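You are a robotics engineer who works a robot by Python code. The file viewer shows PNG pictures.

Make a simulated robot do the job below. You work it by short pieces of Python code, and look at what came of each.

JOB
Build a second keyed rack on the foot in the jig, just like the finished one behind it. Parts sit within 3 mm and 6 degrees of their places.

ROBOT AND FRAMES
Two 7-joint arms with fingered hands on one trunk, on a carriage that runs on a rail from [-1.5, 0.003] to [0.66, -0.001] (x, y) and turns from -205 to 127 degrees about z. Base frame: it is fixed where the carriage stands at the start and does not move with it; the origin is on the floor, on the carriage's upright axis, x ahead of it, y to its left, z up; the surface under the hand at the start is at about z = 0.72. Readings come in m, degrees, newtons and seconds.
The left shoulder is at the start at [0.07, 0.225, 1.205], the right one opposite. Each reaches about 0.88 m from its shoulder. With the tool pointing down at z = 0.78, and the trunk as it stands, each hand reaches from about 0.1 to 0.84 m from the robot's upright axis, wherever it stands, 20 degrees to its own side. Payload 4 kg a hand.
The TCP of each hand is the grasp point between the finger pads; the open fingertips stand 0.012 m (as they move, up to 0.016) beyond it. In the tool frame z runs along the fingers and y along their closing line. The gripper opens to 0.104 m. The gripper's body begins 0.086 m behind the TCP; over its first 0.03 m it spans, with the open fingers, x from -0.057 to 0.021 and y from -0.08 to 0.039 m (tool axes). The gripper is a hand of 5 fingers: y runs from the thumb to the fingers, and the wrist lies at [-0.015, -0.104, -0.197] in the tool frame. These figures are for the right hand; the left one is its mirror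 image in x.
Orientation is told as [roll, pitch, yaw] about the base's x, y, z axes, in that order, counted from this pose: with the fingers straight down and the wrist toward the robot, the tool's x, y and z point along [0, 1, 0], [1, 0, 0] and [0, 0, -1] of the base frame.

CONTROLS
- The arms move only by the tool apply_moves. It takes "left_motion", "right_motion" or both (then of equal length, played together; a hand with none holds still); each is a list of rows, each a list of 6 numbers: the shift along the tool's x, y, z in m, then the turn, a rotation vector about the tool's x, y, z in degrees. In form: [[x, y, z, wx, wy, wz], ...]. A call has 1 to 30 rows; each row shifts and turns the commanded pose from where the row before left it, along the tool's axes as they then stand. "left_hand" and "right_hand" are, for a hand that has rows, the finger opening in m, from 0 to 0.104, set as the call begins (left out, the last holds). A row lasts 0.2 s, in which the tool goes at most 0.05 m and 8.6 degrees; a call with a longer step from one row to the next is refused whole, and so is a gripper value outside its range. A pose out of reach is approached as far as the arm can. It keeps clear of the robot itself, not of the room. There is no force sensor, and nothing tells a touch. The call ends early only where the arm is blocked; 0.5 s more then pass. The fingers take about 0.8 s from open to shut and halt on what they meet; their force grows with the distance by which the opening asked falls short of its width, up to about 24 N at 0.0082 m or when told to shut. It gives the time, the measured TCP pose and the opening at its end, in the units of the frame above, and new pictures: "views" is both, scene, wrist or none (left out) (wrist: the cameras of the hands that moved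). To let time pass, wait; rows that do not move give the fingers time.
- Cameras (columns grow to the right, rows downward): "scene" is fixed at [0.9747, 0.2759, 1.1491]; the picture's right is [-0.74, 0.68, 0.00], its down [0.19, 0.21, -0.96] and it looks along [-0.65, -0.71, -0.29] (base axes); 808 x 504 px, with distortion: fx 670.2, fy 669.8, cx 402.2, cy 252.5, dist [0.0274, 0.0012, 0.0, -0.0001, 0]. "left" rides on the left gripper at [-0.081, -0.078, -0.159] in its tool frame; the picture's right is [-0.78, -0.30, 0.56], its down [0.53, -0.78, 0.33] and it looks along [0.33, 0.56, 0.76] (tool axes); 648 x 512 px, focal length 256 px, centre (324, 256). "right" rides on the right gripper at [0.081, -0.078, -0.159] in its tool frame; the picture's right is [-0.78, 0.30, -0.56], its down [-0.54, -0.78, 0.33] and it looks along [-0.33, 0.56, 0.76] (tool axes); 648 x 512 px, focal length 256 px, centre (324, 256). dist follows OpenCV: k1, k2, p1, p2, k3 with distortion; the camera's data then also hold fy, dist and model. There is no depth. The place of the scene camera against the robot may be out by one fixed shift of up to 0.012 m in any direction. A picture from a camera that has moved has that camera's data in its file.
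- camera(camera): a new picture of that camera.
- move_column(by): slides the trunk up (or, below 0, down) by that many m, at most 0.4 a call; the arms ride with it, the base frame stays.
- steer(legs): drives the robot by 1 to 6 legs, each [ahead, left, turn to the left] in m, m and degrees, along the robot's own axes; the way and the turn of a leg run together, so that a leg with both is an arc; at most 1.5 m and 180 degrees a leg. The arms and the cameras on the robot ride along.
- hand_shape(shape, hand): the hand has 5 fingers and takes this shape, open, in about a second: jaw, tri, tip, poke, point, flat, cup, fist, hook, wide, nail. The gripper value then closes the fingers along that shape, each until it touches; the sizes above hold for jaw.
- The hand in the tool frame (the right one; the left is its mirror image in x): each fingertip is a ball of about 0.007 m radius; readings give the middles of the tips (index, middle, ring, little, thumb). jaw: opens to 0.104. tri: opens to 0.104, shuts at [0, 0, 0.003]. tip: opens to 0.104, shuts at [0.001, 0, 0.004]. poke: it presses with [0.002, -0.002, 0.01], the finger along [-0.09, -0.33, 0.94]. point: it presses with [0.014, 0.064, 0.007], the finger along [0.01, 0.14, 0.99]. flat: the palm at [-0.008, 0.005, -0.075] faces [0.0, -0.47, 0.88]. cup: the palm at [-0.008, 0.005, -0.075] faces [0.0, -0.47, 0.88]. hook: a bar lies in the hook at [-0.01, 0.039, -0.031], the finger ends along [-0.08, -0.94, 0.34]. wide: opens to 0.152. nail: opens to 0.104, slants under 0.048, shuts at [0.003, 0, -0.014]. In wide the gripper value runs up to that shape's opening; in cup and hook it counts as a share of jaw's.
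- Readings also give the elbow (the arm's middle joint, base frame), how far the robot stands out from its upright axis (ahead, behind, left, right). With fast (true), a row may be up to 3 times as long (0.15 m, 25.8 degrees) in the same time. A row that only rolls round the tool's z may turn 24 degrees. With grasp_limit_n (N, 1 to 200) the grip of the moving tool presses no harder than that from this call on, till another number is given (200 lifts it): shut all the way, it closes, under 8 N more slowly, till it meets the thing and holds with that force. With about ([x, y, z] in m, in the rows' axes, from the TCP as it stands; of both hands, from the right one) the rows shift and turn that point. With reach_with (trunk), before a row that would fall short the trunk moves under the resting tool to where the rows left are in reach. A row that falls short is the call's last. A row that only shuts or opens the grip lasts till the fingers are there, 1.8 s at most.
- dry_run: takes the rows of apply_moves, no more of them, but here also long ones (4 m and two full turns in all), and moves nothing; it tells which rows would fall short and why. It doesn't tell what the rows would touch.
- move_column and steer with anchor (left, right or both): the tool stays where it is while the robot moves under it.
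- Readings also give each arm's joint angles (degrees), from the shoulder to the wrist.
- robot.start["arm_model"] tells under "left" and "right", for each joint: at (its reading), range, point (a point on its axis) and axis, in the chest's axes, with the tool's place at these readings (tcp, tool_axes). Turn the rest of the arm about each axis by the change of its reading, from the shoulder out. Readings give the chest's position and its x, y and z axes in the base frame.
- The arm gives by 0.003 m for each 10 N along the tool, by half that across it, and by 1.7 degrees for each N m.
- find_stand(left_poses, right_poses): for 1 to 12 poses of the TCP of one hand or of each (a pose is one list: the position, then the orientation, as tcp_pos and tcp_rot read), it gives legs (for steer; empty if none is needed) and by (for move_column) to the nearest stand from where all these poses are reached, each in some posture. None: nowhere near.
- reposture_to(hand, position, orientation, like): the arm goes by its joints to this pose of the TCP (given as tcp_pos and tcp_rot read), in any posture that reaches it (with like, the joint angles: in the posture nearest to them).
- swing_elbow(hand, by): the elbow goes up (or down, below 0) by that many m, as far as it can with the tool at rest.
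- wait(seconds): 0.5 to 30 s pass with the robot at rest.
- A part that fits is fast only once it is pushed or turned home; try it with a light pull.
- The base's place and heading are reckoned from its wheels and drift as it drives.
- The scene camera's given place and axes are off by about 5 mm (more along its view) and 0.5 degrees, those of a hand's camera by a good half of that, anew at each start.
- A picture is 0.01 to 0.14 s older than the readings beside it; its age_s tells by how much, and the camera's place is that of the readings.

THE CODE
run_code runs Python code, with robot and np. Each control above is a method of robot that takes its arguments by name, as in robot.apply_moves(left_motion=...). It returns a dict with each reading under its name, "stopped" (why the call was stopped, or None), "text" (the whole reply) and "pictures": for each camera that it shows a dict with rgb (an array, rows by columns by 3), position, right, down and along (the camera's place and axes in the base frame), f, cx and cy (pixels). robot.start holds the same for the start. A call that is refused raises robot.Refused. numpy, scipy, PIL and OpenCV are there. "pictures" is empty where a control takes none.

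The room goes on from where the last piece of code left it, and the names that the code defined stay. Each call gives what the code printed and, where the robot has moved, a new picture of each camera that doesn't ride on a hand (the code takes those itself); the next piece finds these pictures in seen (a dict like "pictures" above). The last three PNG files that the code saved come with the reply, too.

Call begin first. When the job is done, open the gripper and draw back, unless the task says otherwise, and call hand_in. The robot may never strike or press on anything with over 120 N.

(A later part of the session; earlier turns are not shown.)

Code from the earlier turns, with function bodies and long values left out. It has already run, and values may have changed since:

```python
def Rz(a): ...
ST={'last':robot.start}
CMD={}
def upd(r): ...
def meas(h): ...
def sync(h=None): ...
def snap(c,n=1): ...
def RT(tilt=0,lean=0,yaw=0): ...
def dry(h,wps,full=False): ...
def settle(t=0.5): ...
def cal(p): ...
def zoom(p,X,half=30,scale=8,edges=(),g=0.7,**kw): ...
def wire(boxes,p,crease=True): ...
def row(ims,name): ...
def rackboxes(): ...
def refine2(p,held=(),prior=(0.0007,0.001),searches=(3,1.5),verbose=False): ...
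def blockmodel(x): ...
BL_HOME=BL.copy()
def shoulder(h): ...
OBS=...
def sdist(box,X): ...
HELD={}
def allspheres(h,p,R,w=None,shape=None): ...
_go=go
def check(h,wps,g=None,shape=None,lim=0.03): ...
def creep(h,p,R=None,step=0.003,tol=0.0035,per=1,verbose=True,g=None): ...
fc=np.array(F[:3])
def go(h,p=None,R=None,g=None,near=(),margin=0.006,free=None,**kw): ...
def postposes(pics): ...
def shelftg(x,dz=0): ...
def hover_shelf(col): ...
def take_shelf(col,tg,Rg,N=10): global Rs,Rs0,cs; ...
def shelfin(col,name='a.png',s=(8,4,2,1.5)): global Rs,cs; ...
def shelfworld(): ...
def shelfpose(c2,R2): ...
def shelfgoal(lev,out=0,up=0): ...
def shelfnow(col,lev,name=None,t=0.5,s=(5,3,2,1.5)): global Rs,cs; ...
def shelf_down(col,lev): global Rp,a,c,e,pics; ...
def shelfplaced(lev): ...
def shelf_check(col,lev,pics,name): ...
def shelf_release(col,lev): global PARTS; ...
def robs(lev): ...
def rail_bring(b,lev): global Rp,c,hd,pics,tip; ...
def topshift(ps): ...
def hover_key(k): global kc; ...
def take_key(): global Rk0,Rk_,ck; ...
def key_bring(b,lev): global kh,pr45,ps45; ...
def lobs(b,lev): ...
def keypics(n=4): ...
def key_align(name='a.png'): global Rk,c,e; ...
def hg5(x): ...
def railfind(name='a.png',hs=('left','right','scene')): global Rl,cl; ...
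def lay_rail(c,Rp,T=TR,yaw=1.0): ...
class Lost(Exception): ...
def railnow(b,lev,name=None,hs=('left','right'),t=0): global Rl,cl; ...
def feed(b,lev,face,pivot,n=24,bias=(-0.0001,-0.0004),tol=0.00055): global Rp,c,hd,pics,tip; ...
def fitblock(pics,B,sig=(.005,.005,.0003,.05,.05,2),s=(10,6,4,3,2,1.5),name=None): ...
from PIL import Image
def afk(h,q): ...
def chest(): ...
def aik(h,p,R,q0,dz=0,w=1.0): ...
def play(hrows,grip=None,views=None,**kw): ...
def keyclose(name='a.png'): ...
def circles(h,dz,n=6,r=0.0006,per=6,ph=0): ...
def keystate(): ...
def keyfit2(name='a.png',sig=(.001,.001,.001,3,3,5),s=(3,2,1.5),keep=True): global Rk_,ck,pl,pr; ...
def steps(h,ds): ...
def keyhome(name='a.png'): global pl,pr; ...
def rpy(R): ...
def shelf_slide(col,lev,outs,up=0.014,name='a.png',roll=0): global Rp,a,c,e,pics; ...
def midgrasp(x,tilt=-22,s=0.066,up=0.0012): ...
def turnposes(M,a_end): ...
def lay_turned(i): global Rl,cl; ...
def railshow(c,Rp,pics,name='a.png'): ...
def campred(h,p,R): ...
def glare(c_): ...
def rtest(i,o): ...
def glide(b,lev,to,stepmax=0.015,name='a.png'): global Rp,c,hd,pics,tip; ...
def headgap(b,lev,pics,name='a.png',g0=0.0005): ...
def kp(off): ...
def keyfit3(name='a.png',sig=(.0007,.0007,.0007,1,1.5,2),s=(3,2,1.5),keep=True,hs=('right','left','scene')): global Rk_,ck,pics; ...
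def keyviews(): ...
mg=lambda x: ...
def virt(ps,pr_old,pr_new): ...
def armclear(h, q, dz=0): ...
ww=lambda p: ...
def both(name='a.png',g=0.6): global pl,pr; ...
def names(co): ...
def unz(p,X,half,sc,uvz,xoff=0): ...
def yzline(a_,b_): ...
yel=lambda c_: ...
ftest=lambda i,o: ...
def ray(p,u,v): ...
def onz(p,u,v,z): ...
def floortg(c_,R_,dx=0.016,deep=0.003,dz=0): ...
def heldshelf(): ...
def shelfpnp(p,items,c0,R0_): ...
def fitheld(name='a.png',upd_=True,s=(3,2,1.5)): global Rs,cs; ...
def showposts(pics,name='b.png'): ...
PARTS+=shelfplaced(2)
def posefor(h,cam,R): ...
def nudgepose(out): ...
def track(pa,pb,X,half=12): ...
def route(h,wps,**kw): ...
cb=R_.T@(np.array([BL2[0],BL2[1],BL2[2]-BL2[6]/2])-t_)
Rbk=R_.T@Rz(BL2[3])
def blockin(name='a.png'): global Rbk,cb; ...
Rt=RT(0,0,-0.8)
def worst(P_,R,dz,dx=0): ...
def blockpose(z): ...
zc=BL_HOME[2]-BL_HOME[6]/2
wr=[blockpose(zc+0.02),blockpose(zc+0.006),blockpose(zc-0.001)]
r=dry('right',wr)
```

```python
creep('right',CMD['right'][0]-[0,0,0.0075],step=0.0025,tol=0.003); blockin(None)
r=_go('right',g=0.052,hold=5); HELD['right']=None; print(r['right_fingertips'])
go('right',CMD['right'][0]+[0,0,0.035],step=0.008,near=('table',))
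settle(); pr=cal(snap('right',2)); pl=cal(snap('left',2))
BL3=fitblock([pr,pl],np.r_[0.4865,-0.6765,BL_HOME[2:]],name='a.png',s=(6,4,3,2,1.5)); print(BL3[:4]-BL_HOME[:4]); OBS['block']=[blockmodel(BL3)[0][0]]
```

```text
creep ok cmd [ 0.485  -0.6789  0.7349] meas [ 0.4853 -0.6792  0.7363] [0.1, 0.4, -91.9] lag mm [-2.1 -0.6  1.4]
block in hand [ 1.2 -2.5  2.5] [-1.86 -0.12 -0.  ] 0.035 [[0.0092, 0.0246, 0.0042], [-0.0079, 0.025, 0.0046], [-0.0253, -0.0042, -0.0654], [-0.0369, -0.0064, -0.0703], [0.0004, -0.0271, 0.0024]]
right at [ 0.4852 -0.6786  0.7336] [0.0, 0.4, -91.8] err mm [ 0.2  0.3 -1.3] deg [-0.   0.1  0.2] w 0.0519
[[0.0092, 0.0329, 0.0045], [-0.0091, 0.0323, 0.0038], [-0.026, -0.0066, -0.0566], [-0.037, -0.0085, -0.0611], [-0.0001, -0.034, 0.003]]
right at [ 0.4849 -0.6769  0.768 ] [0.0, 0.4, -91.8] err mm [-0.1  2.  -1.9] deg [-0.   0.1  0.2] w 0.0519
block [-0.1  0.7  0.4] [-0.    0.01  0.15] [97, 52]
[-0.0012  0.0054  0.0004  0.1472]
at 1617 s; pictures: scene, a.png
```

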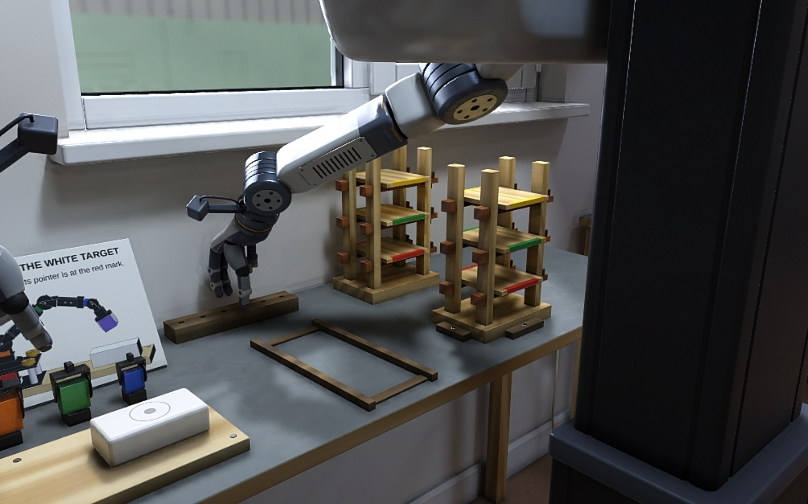

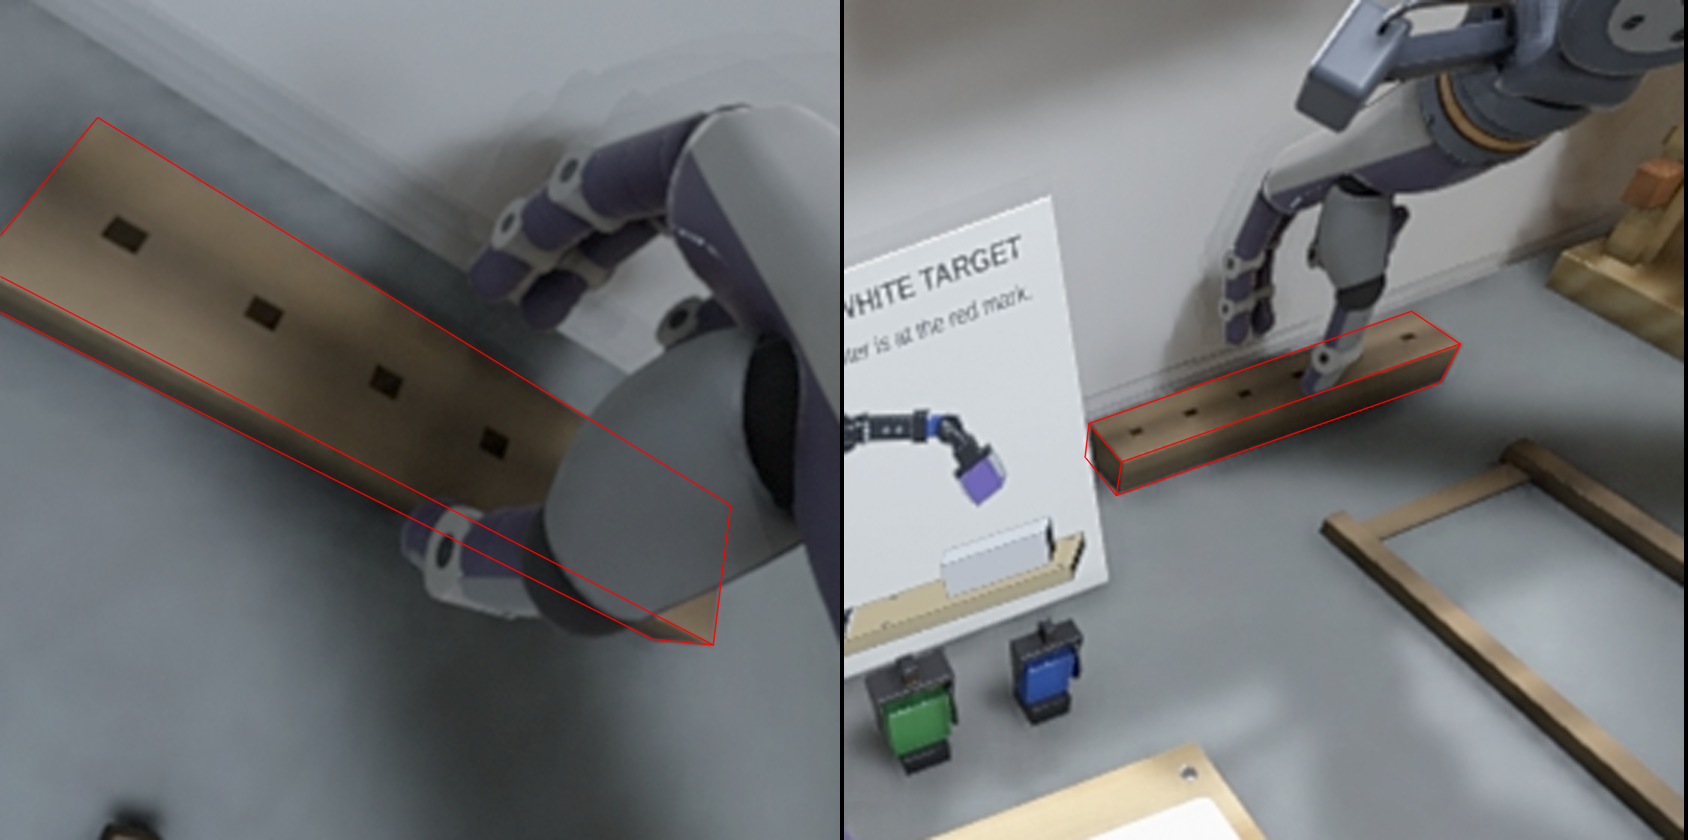

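```python
route('right',[((0.484,-0.655,0.775),Rt)],step=0.012,margin=0.004)
r=upd(robot.move_column(by=0.08)); sync(); print(r['stopped'],r['right_tcp_pos'],r['right_elbow'])
wr=[((0.483,-0.55,0.86),Rt),((0.48,-0.42,0.87),Rt),((0.475,-0.25,0.87),Rt)]
check('right',wr,lim=0.06); r=dry('right',wr)
if 'every row is in reach' in r['text']:
    for q,Q in wr:
        r=go('right',q,Q,step=0.03,astep=4); print('   elbow',r['right_elbow'],armclear('right',r['right_joint angles']))
        if r['stopped']: break
settle(); ps=snap('scene',3); s0=robot.start['pictures']['scene']['rgb']
Image.fromarray((255*(np.hstack([s0,ps['rgb']])/255.)**0.7).astype(np.uint8)).save('a.png')
```

```text
every row is in reach
right at [ 0.4851 -0.6541  0.7741] [0.2, -0.1, -90.8] err mm [ 1.1  0.9 -0.9] deg [-0.1 -0.2  0. ] w 0.0519
None [0.4831, -0.6535, 0.8524] [0.2875, -0.3307, 1.1972]
[ 0.483 -0.55   0.86 ] {'wall': (np.float64(38.3), 0.0, 2), 'sill': (np.float64(45.7), 0.0, 27)}
[ 0.48 -0.42  0.87] {}
[ 0.475 -0.25   0.87 ] {}
every row is in reach
right at [ 0.4839 -0.5531  0.8621] [-0.1, 0.0, -90.9] err mm [ 0.9 -3.1  2.1] deg [ 0.   0.1 -0.1] w 0.0519
   elbow [0.2188, -0.2917, 1.1838] {'rack': 0.115, 'model': 0.179, 'sill': 0.151, 'poster': 0.206, 'wall': 0.204}
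right at [ 0.4804 -0.4189  0.871 ] [-0.1, -0.1, -91.0] err mm [0.4 1.1 1. ] deg [-0.1  0.1 -0.2] w 0.0519
   elbow [0.1749, -0.2389, 1.1703] {'rack': 0.119, 'model': 0.26, 'sill': 0.285, 'poster': 0.31, 'wall': 0.338}
right at [ 0.4745 -0.2501  0.8694] [-0.1, 0.0, -90.9] err mm [-0.5 -0.1 -0.6] deg [ 0.   0.1 -0.1] w 0.0522
   elbow [0.1492, -0.1632, 1.1473] {'rack': 0.182, 'model': 0.396, 'sill': 0.453, 'poster': 0.448, 'wall': 0.506}
at 1624 s; pictures: scene, a.png
```

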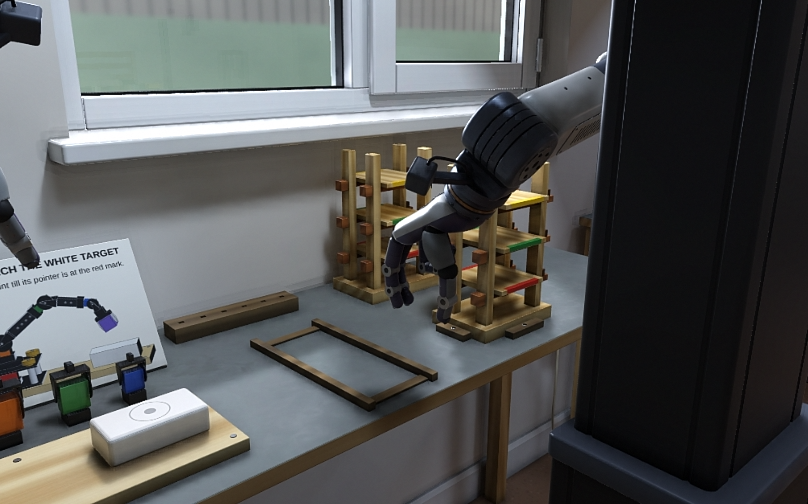

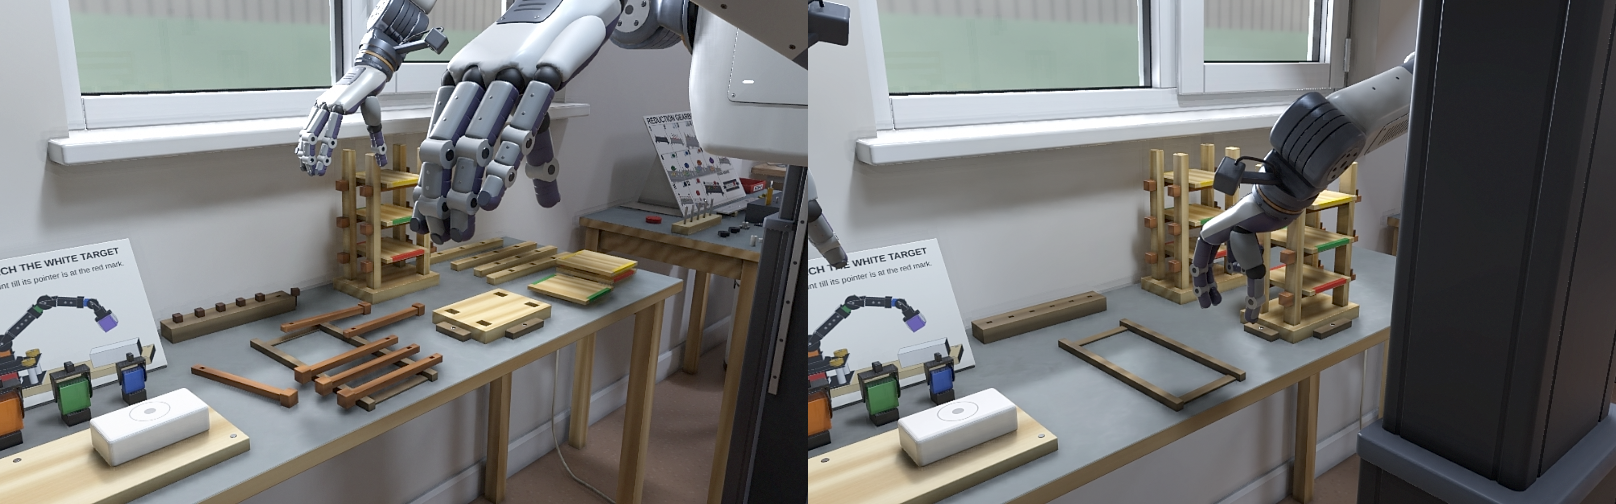

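```python
route('right',[((0.38,-0.19,0.87),RT(0))],step=0.03)
_go('right',g=0.09,hold=4,quiet=True,grasp_limit_n=200); _go('left',g=0.09,hold=4,quiet=True)
for h in ('right','left'):
    X0=allspheres(h,*CMD[h]); best={}
    for dx in np.linspace(0,-0.40,21):
        X=X0[:,:3]+[dx,0,0]
        for k,bs in OBS.items():
            if len(bs): best[k]=min(best.get(k,9),float(min((sdist(b,X)-X0[:,3]).min() for b in bs)))
    print(h,{k:round(v*1000) for k,v in best.items() if v<0.25}); assert min(best.values())>0.06
r=upd(robot.steer(legs=[[0,-0.38,0]])); sync(); print(r['stopped'],r['robot x, y, heading'],r['right_tcp_pos'],r['left_tcp_pos'])
upd(robot.wait(seconds=3))
pics=[refine2(snap(h,4),prior=(0.002,0.002),searches=(5,3,1.5),verbose=True) for h in ('right','left','scene')]
pp=postposes(pics)
for col,lev in (('r',0),('g',1),('y',2)): shelf_check(col,lev,pics,None)
print(topshift(pics[2]))
ps=pics[2]; cen=np.array([0.17,-0.52,0.86])
row([zoom(ps,cen,(125,108),5,g=0.7)],'a.png')
row([zoom(ps,np.array([fc[0],fc[1],0.855]),(70,100),5,wire(rackboxes()+list(PARTS),ps),g=0.7),zoom(pics[1],np.array([fc[0],fc[1],0.855]),(125,125),4,wire(rackboxes()+list(PARTS),pics[1]),g=0.7)],'b.png')
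both('c.png')
```

```text
every row is in reach
right at [ 0.3784 -0.1904  0.8719] [-0.2, 0.0, -89.9] err mm [-1.6 -0.4  1.9] deg [-0.   0.2  0.1] w 0.0522
right {'table': 144, 'rack': 96, 'tray': 140, 'rail': 81}
left {'table': 244, 'sill': 239, 'model': 218, 'poster': 214, 'board': 189, 'rack': 202, 'tray': 231, 'rail': 191}
None [0.2083, -0.0054, -90.6] [0.0035, -0.1894, 0.8721] [0.4641, -0.3847, 0.9749]
right [ 1.8 -0.2  0. ] [ 0.03 -0.02 -0.04] 180 0.14
left [ 0.5  1.4 -0.7] [-0.05  0.02  0.01] 170 0.12
scene [0.3 0.4 0.3] [-0.    0.01  0.  ] 222 0.08
(1, -1) [9, 116, 102] holes [[-0.2, -0.1, -0.5], [-0.4, -0.3, -0.5], [-0.7, -0.4, -0.5]] rot [ 0.13 -0.18  1.09]
(-1, -1) [0, 0, 33] holes [[0.1, -0.1, -0.0], [0.1, -0.1, -0.0], [0.1, -0.1, -0.0]] rot [-0.02 -0.01  0.02]
(1, 1) [57, 91, 98] holes [[0.0, -0.1, -0.1], [0.2, 0.1, -0.1], [0.3, 0.2, -0.1]] rot [-0.12  0.13  1.87]
(-1, 1) [133, 0, 89] holes [[-0.1, -0.2, -0.2], [-0.1, -0.2, -0.2], [-0.1, -0.2, -0.2]] rot [ 0.01 -0.01 -1.2 ]
r [68, 54, 43] off mm [ 0.1 -0.1 -0.1] deg [-0.13 -0.03 -0.02]
g [109, 47, 26] off mm [ 0.1  0.1 -0.3] deg [-0.18 -0.18 -0.03]
y [57, 40, 22] off mm [ 0.1 -0.3 -2.2] deg [-2.28  0.42 -0.36]
(-0.34, 69)
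at 1635 s; pictures: scene, a.png, b.png, c.png
```

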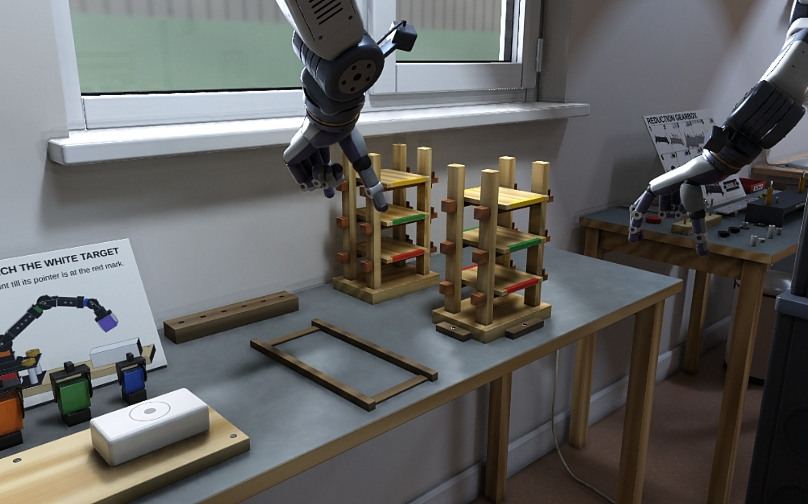

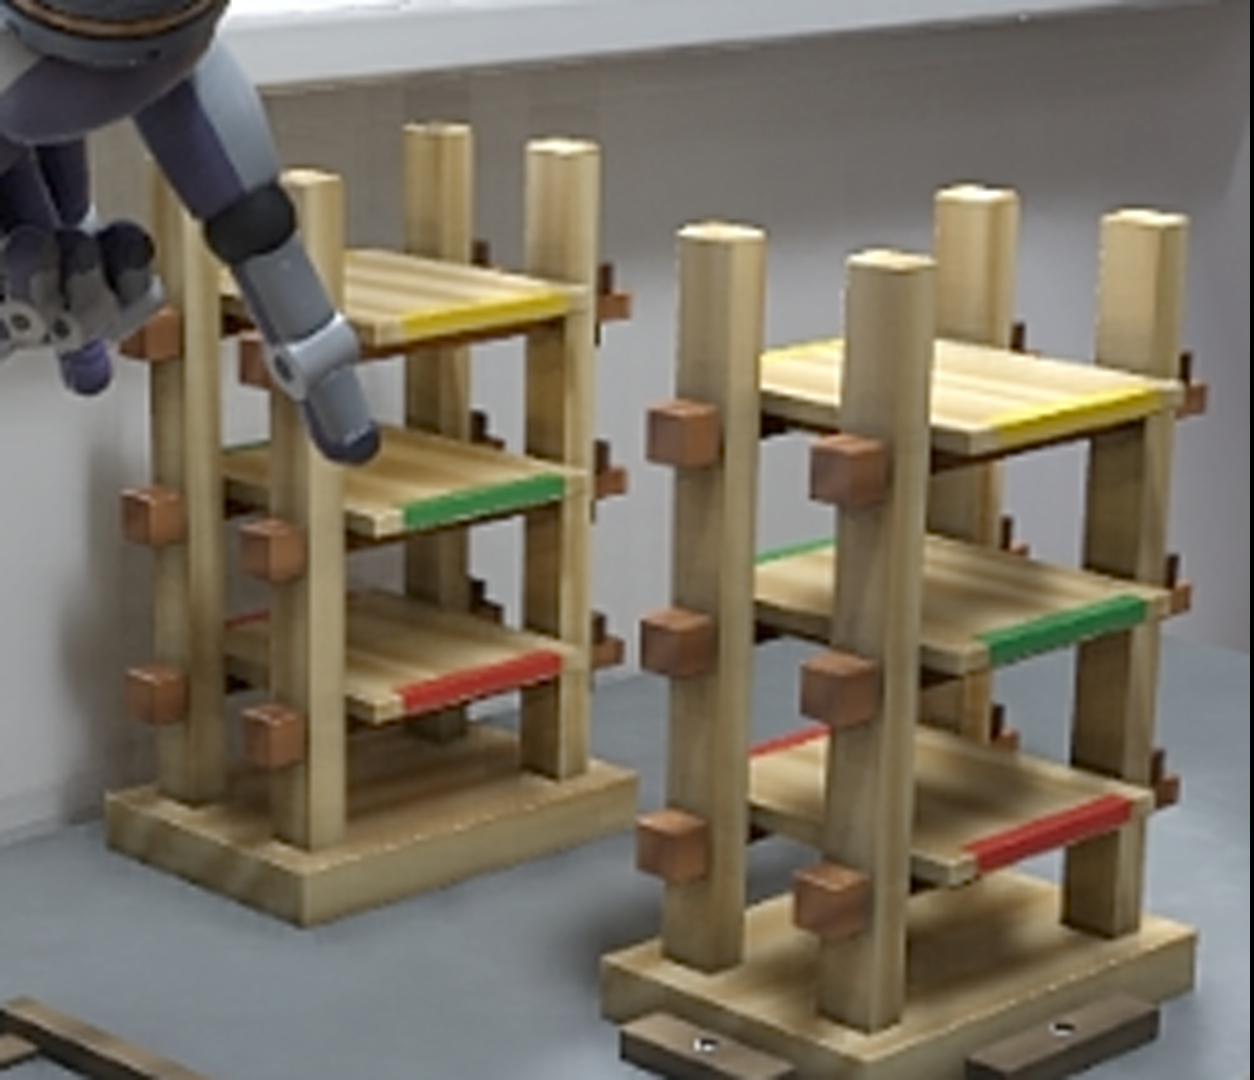

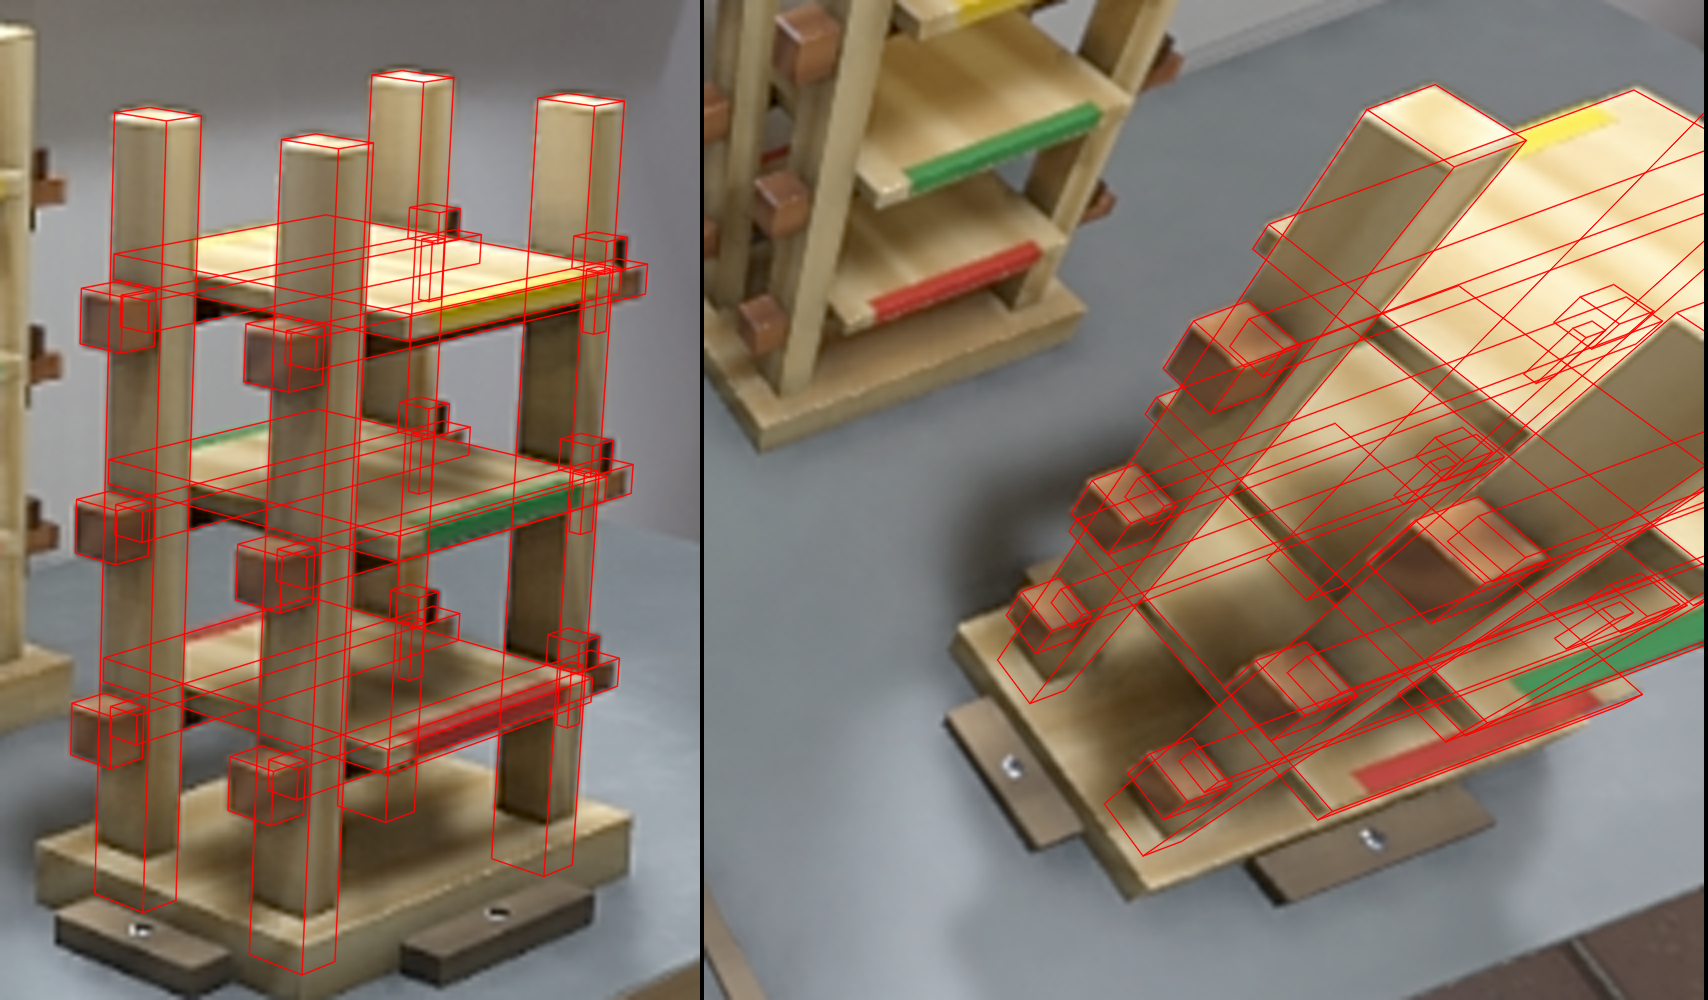

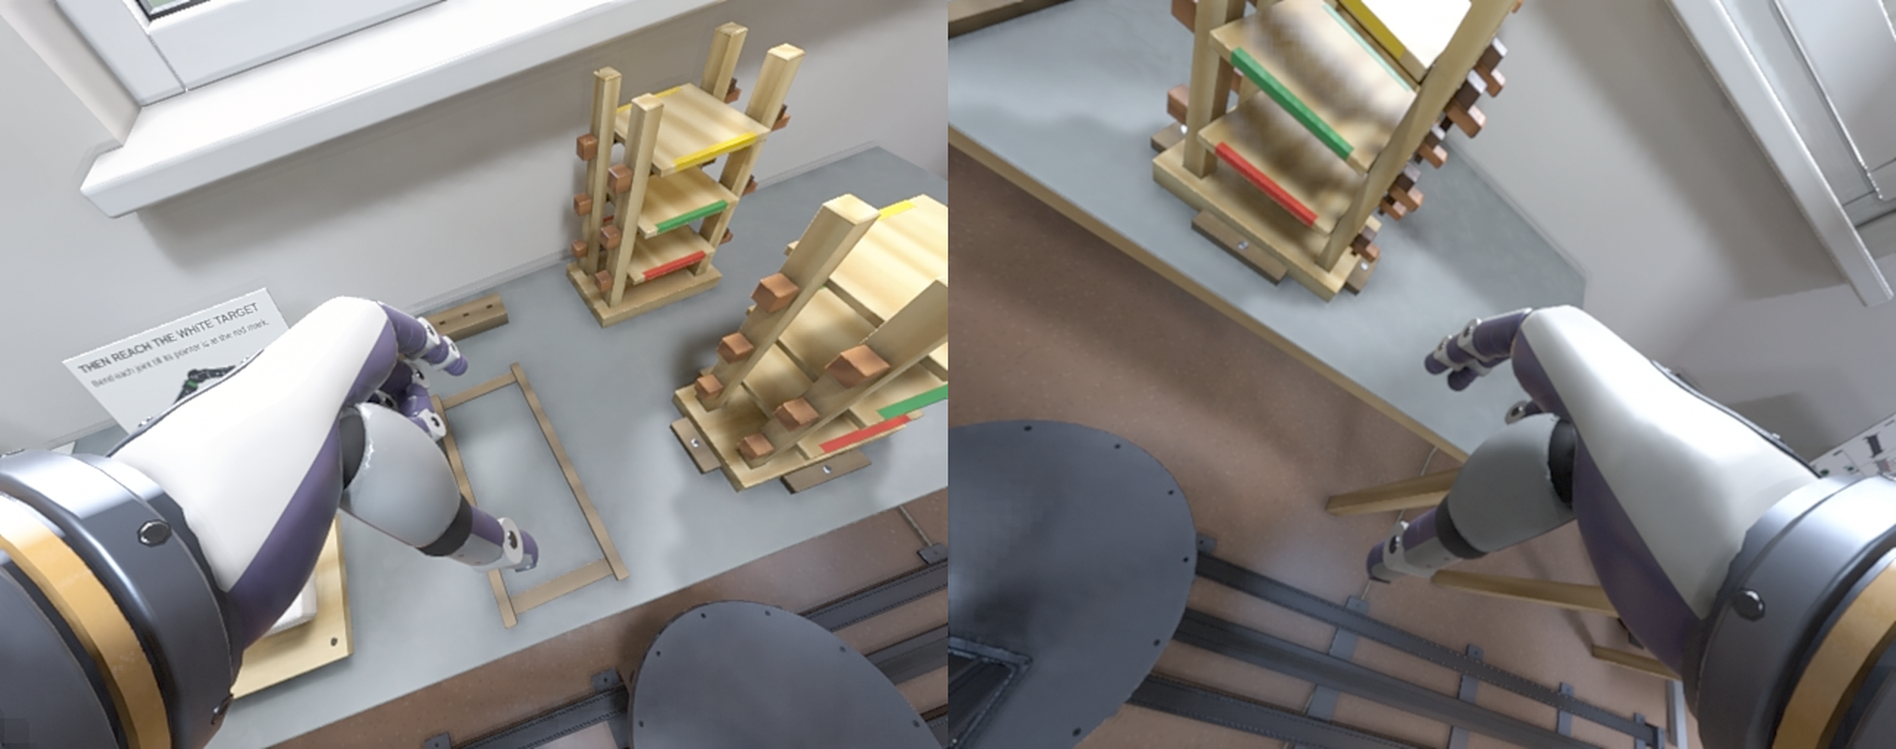

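```python
wl=[((0.43,-0.385,0.975),RT(-42))]; wr=[((0.03,-0.23,0.955),RT(22,-10,0))]
check('left',wl,lim=0.1); check('right',wr,lim=0.1)
route('left',wl,step=0.02,astep=4); route('right',wr,step=0.02,astep=4)
settle(); pics=[refine2(snap(h,4),prior=(0.002,0.002),searches=(5,3,1.5),verbose=True) for h in ('right','left','scene')]
shelf_check('y',2,pics,'a.png'); print(topshift(pics[2])); print(ST['last']['text'])
```

```text
[ 0.43  -0.385  0.975] {}
[ 0.03  -0.23   0.955] {'rack': (np.float64(79.5), 1.0, 1), 'rail': (np.float64(81.0), 1.0, 0)}
every row is in reach
left at [ 0.433  -0.3858  0.9737] [-42.1, 0.0, -90.2] err mm [ 3.  -0.8 -1.3] deg [ 0.   0.1 -0.2] w 0.0879
every row is in reach
right at [ 0.0301 -0.2295  0.9537] [22.5, -9.2, -93.8] err mm [ 0.1  0.5 -1.3] deg [ 0.1 -0.2  0. ] w 0.0922
right [1.2 0.6 0.6] [ 0.03 -0.01 -0.01] 188 0.14
left [-0.   0.6  0.1] [-0.03  0.02 -0.03] 183 0.18
scene [0.3 0.4 0.3] [-0.    0.01  0.01] 223 0.08
y [49, 94, 17] off mm [-0.  -0.2  0. ] deg [ 0.22  0.13 -0.27]
(-0.27, 67)
time_s: 1639.1
left_tcp_pos: [0.4326, -0.3862, 0.9739]
left_tcp_rot: [-42.1, 0.0, -90.2]
left_grip_width: 0.0879
left_shape: tip
left_fingertips: [[0.0001, 0.0527, 0.0034], [0.0079, -0.0042, -0.0474], [0.0249, -0.007, -0.0552], [0.0361, -0.0088, -0.0613], [0.0004, -0.0521, 0.0028]]
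left_joint angles: [8.4, 75.9, -59.1, 115.5, -23.9, -5.5, 132.9]
left_elbow: [0.7583, -0.1029, 1.3048]
right_tcp_pos: [0.0296, -0.2297, 0.9535]
right_tcp_rot: [22.3, -9.1, -93.7]
right_grip_width: 0.0922
right_shape: tri
right_fingertips: [[0.0087, 0.0524, 0.0038], [-0.009, 0.0518, 0.0034], [-0.026, -0.0066, -0.0566], [-0.037, -0.0085, -0.0611], [-0.0001, -0.0527, 0.0032]]
right_joint angles: [16.9, 69.4, -103.1, 134.5, -52.4, -60.9, 129.7]
right_elbow: [-0.3304, -0.0985, 1.2666]
trunk travel left (down, up): [-0.896, 0.044]
robot x, y, heading: [0.2082, -0.0054, -90.6]
stands out: [0.444, 0.228, 0.674, 1.928]
chest position: [0.2077, 0.0, 1.4011]
chest axes: [[-0.0126, -0.9999, 0.0], [0.9999, -0.0126, 0.0], [0.0, 0.0, 1.0]]
at 1639 s; pictures: scene, a.png
```

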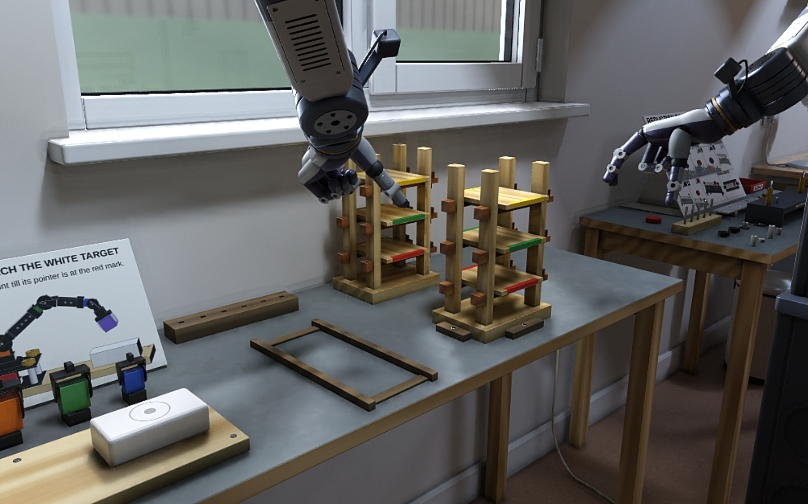

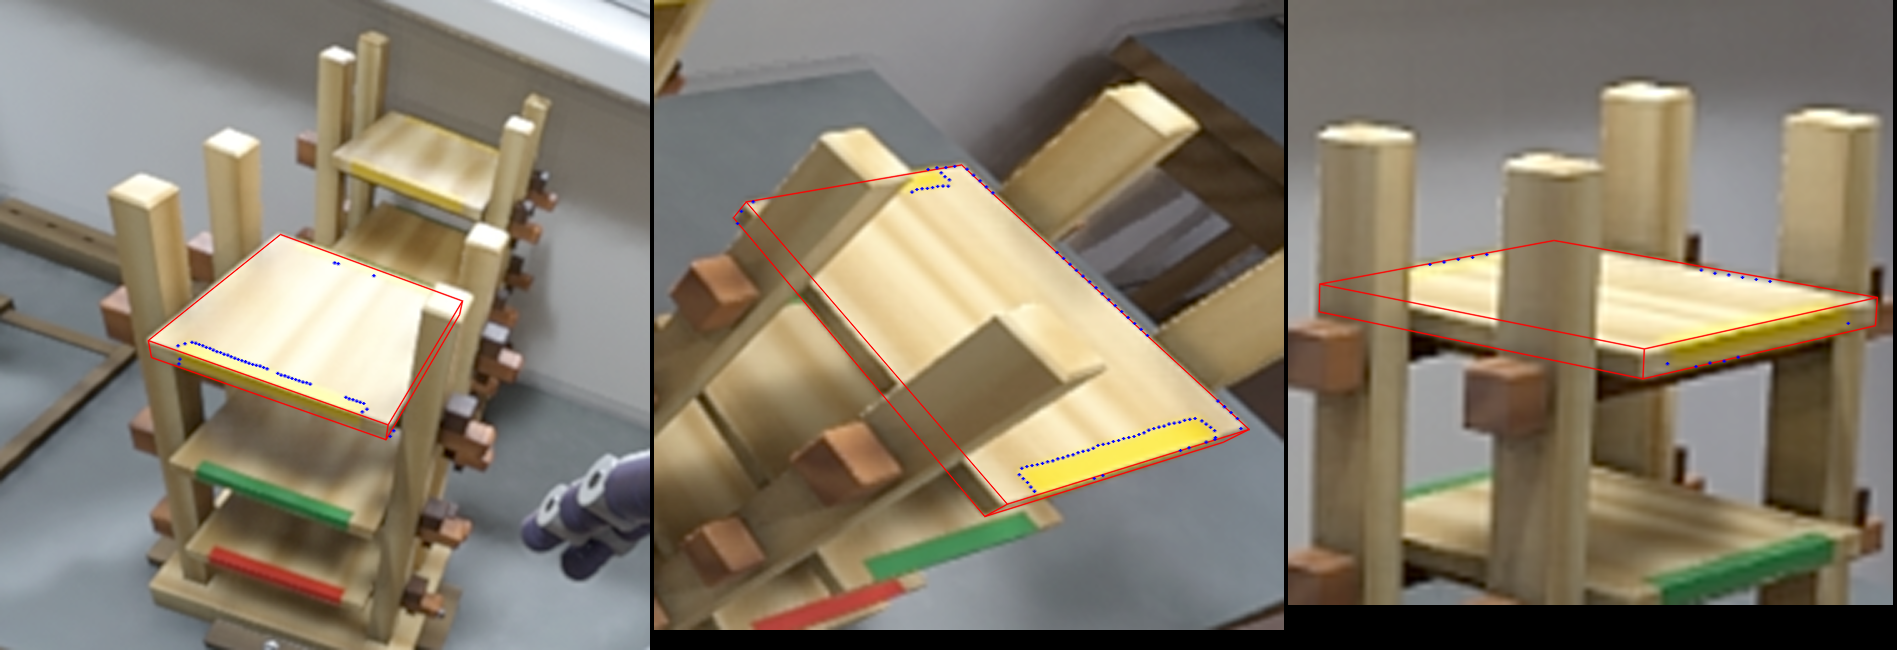

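```python
wr=[((-0.06,-0.19,0.91),RT(0))]; wl=[((0.56,-0.22,0.93),RT(0))]
check('right',wr,lim=0.1); check('left',wl,lim=0.1)
route('right',wr,step=0.02,astep=4); route('left',wl,step=0.025,astep=5)
upd(robot.wait(seconds=2))
for h in ('right','left'):
    X=allspheres(h,*meas(h)); print(h,round(float(min((sdist(b,X[:,:3])-X[:,3]).min() for b in OBS['rack']+OBS['rail'])),3))
ps=refine2(snap('scene',3)); print(topshift(ps)); row([zoom(ps,np.array([0.17,-0.52,0.85]),(125,112),4,g=0.7)],'a.png')
```

```text
[-0.06 -0.19  0.91] {'rack': (np.float64(79.7), 0.0, 1), 'rail': (np.float64(81.0), 0.0, 0)}
[ 0.56 -0.22  0.93] {}
every row is in reach
right at [-0.0591 -0.1889  0.9112] [-0.3, 0.1, -90.0] err mm [0.9 1.1 1.2] deg [0.1 0.3 0. ] w 0.0922
every row is in reach
left at [ 0.5593 -0.2197  0.9307] [-0.1, 0.0, -90.0] err mm [-0.7  0.3  0.7] deg [-0.   0.1 -0. ] w 0.0879
right 0.15
left 0.312
(-0.32, 68)
at 1645 s; pictures: scene, a.png
```

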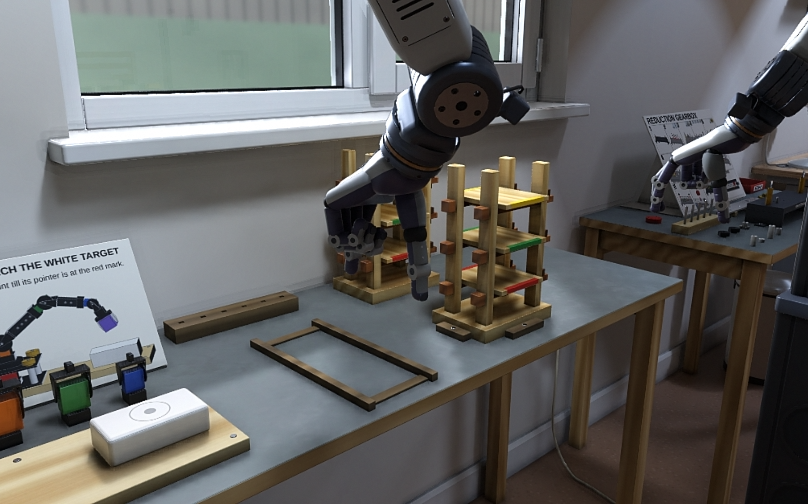

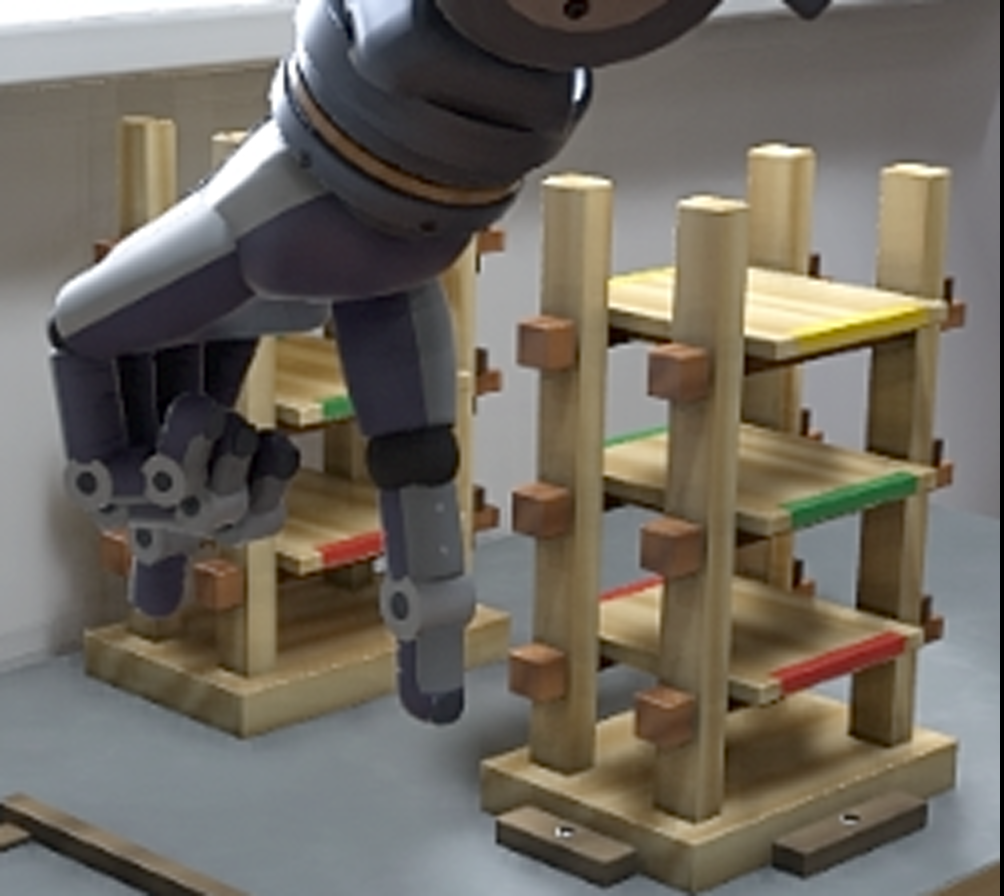

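Request:
hand_in()

```text
Handed in.
```

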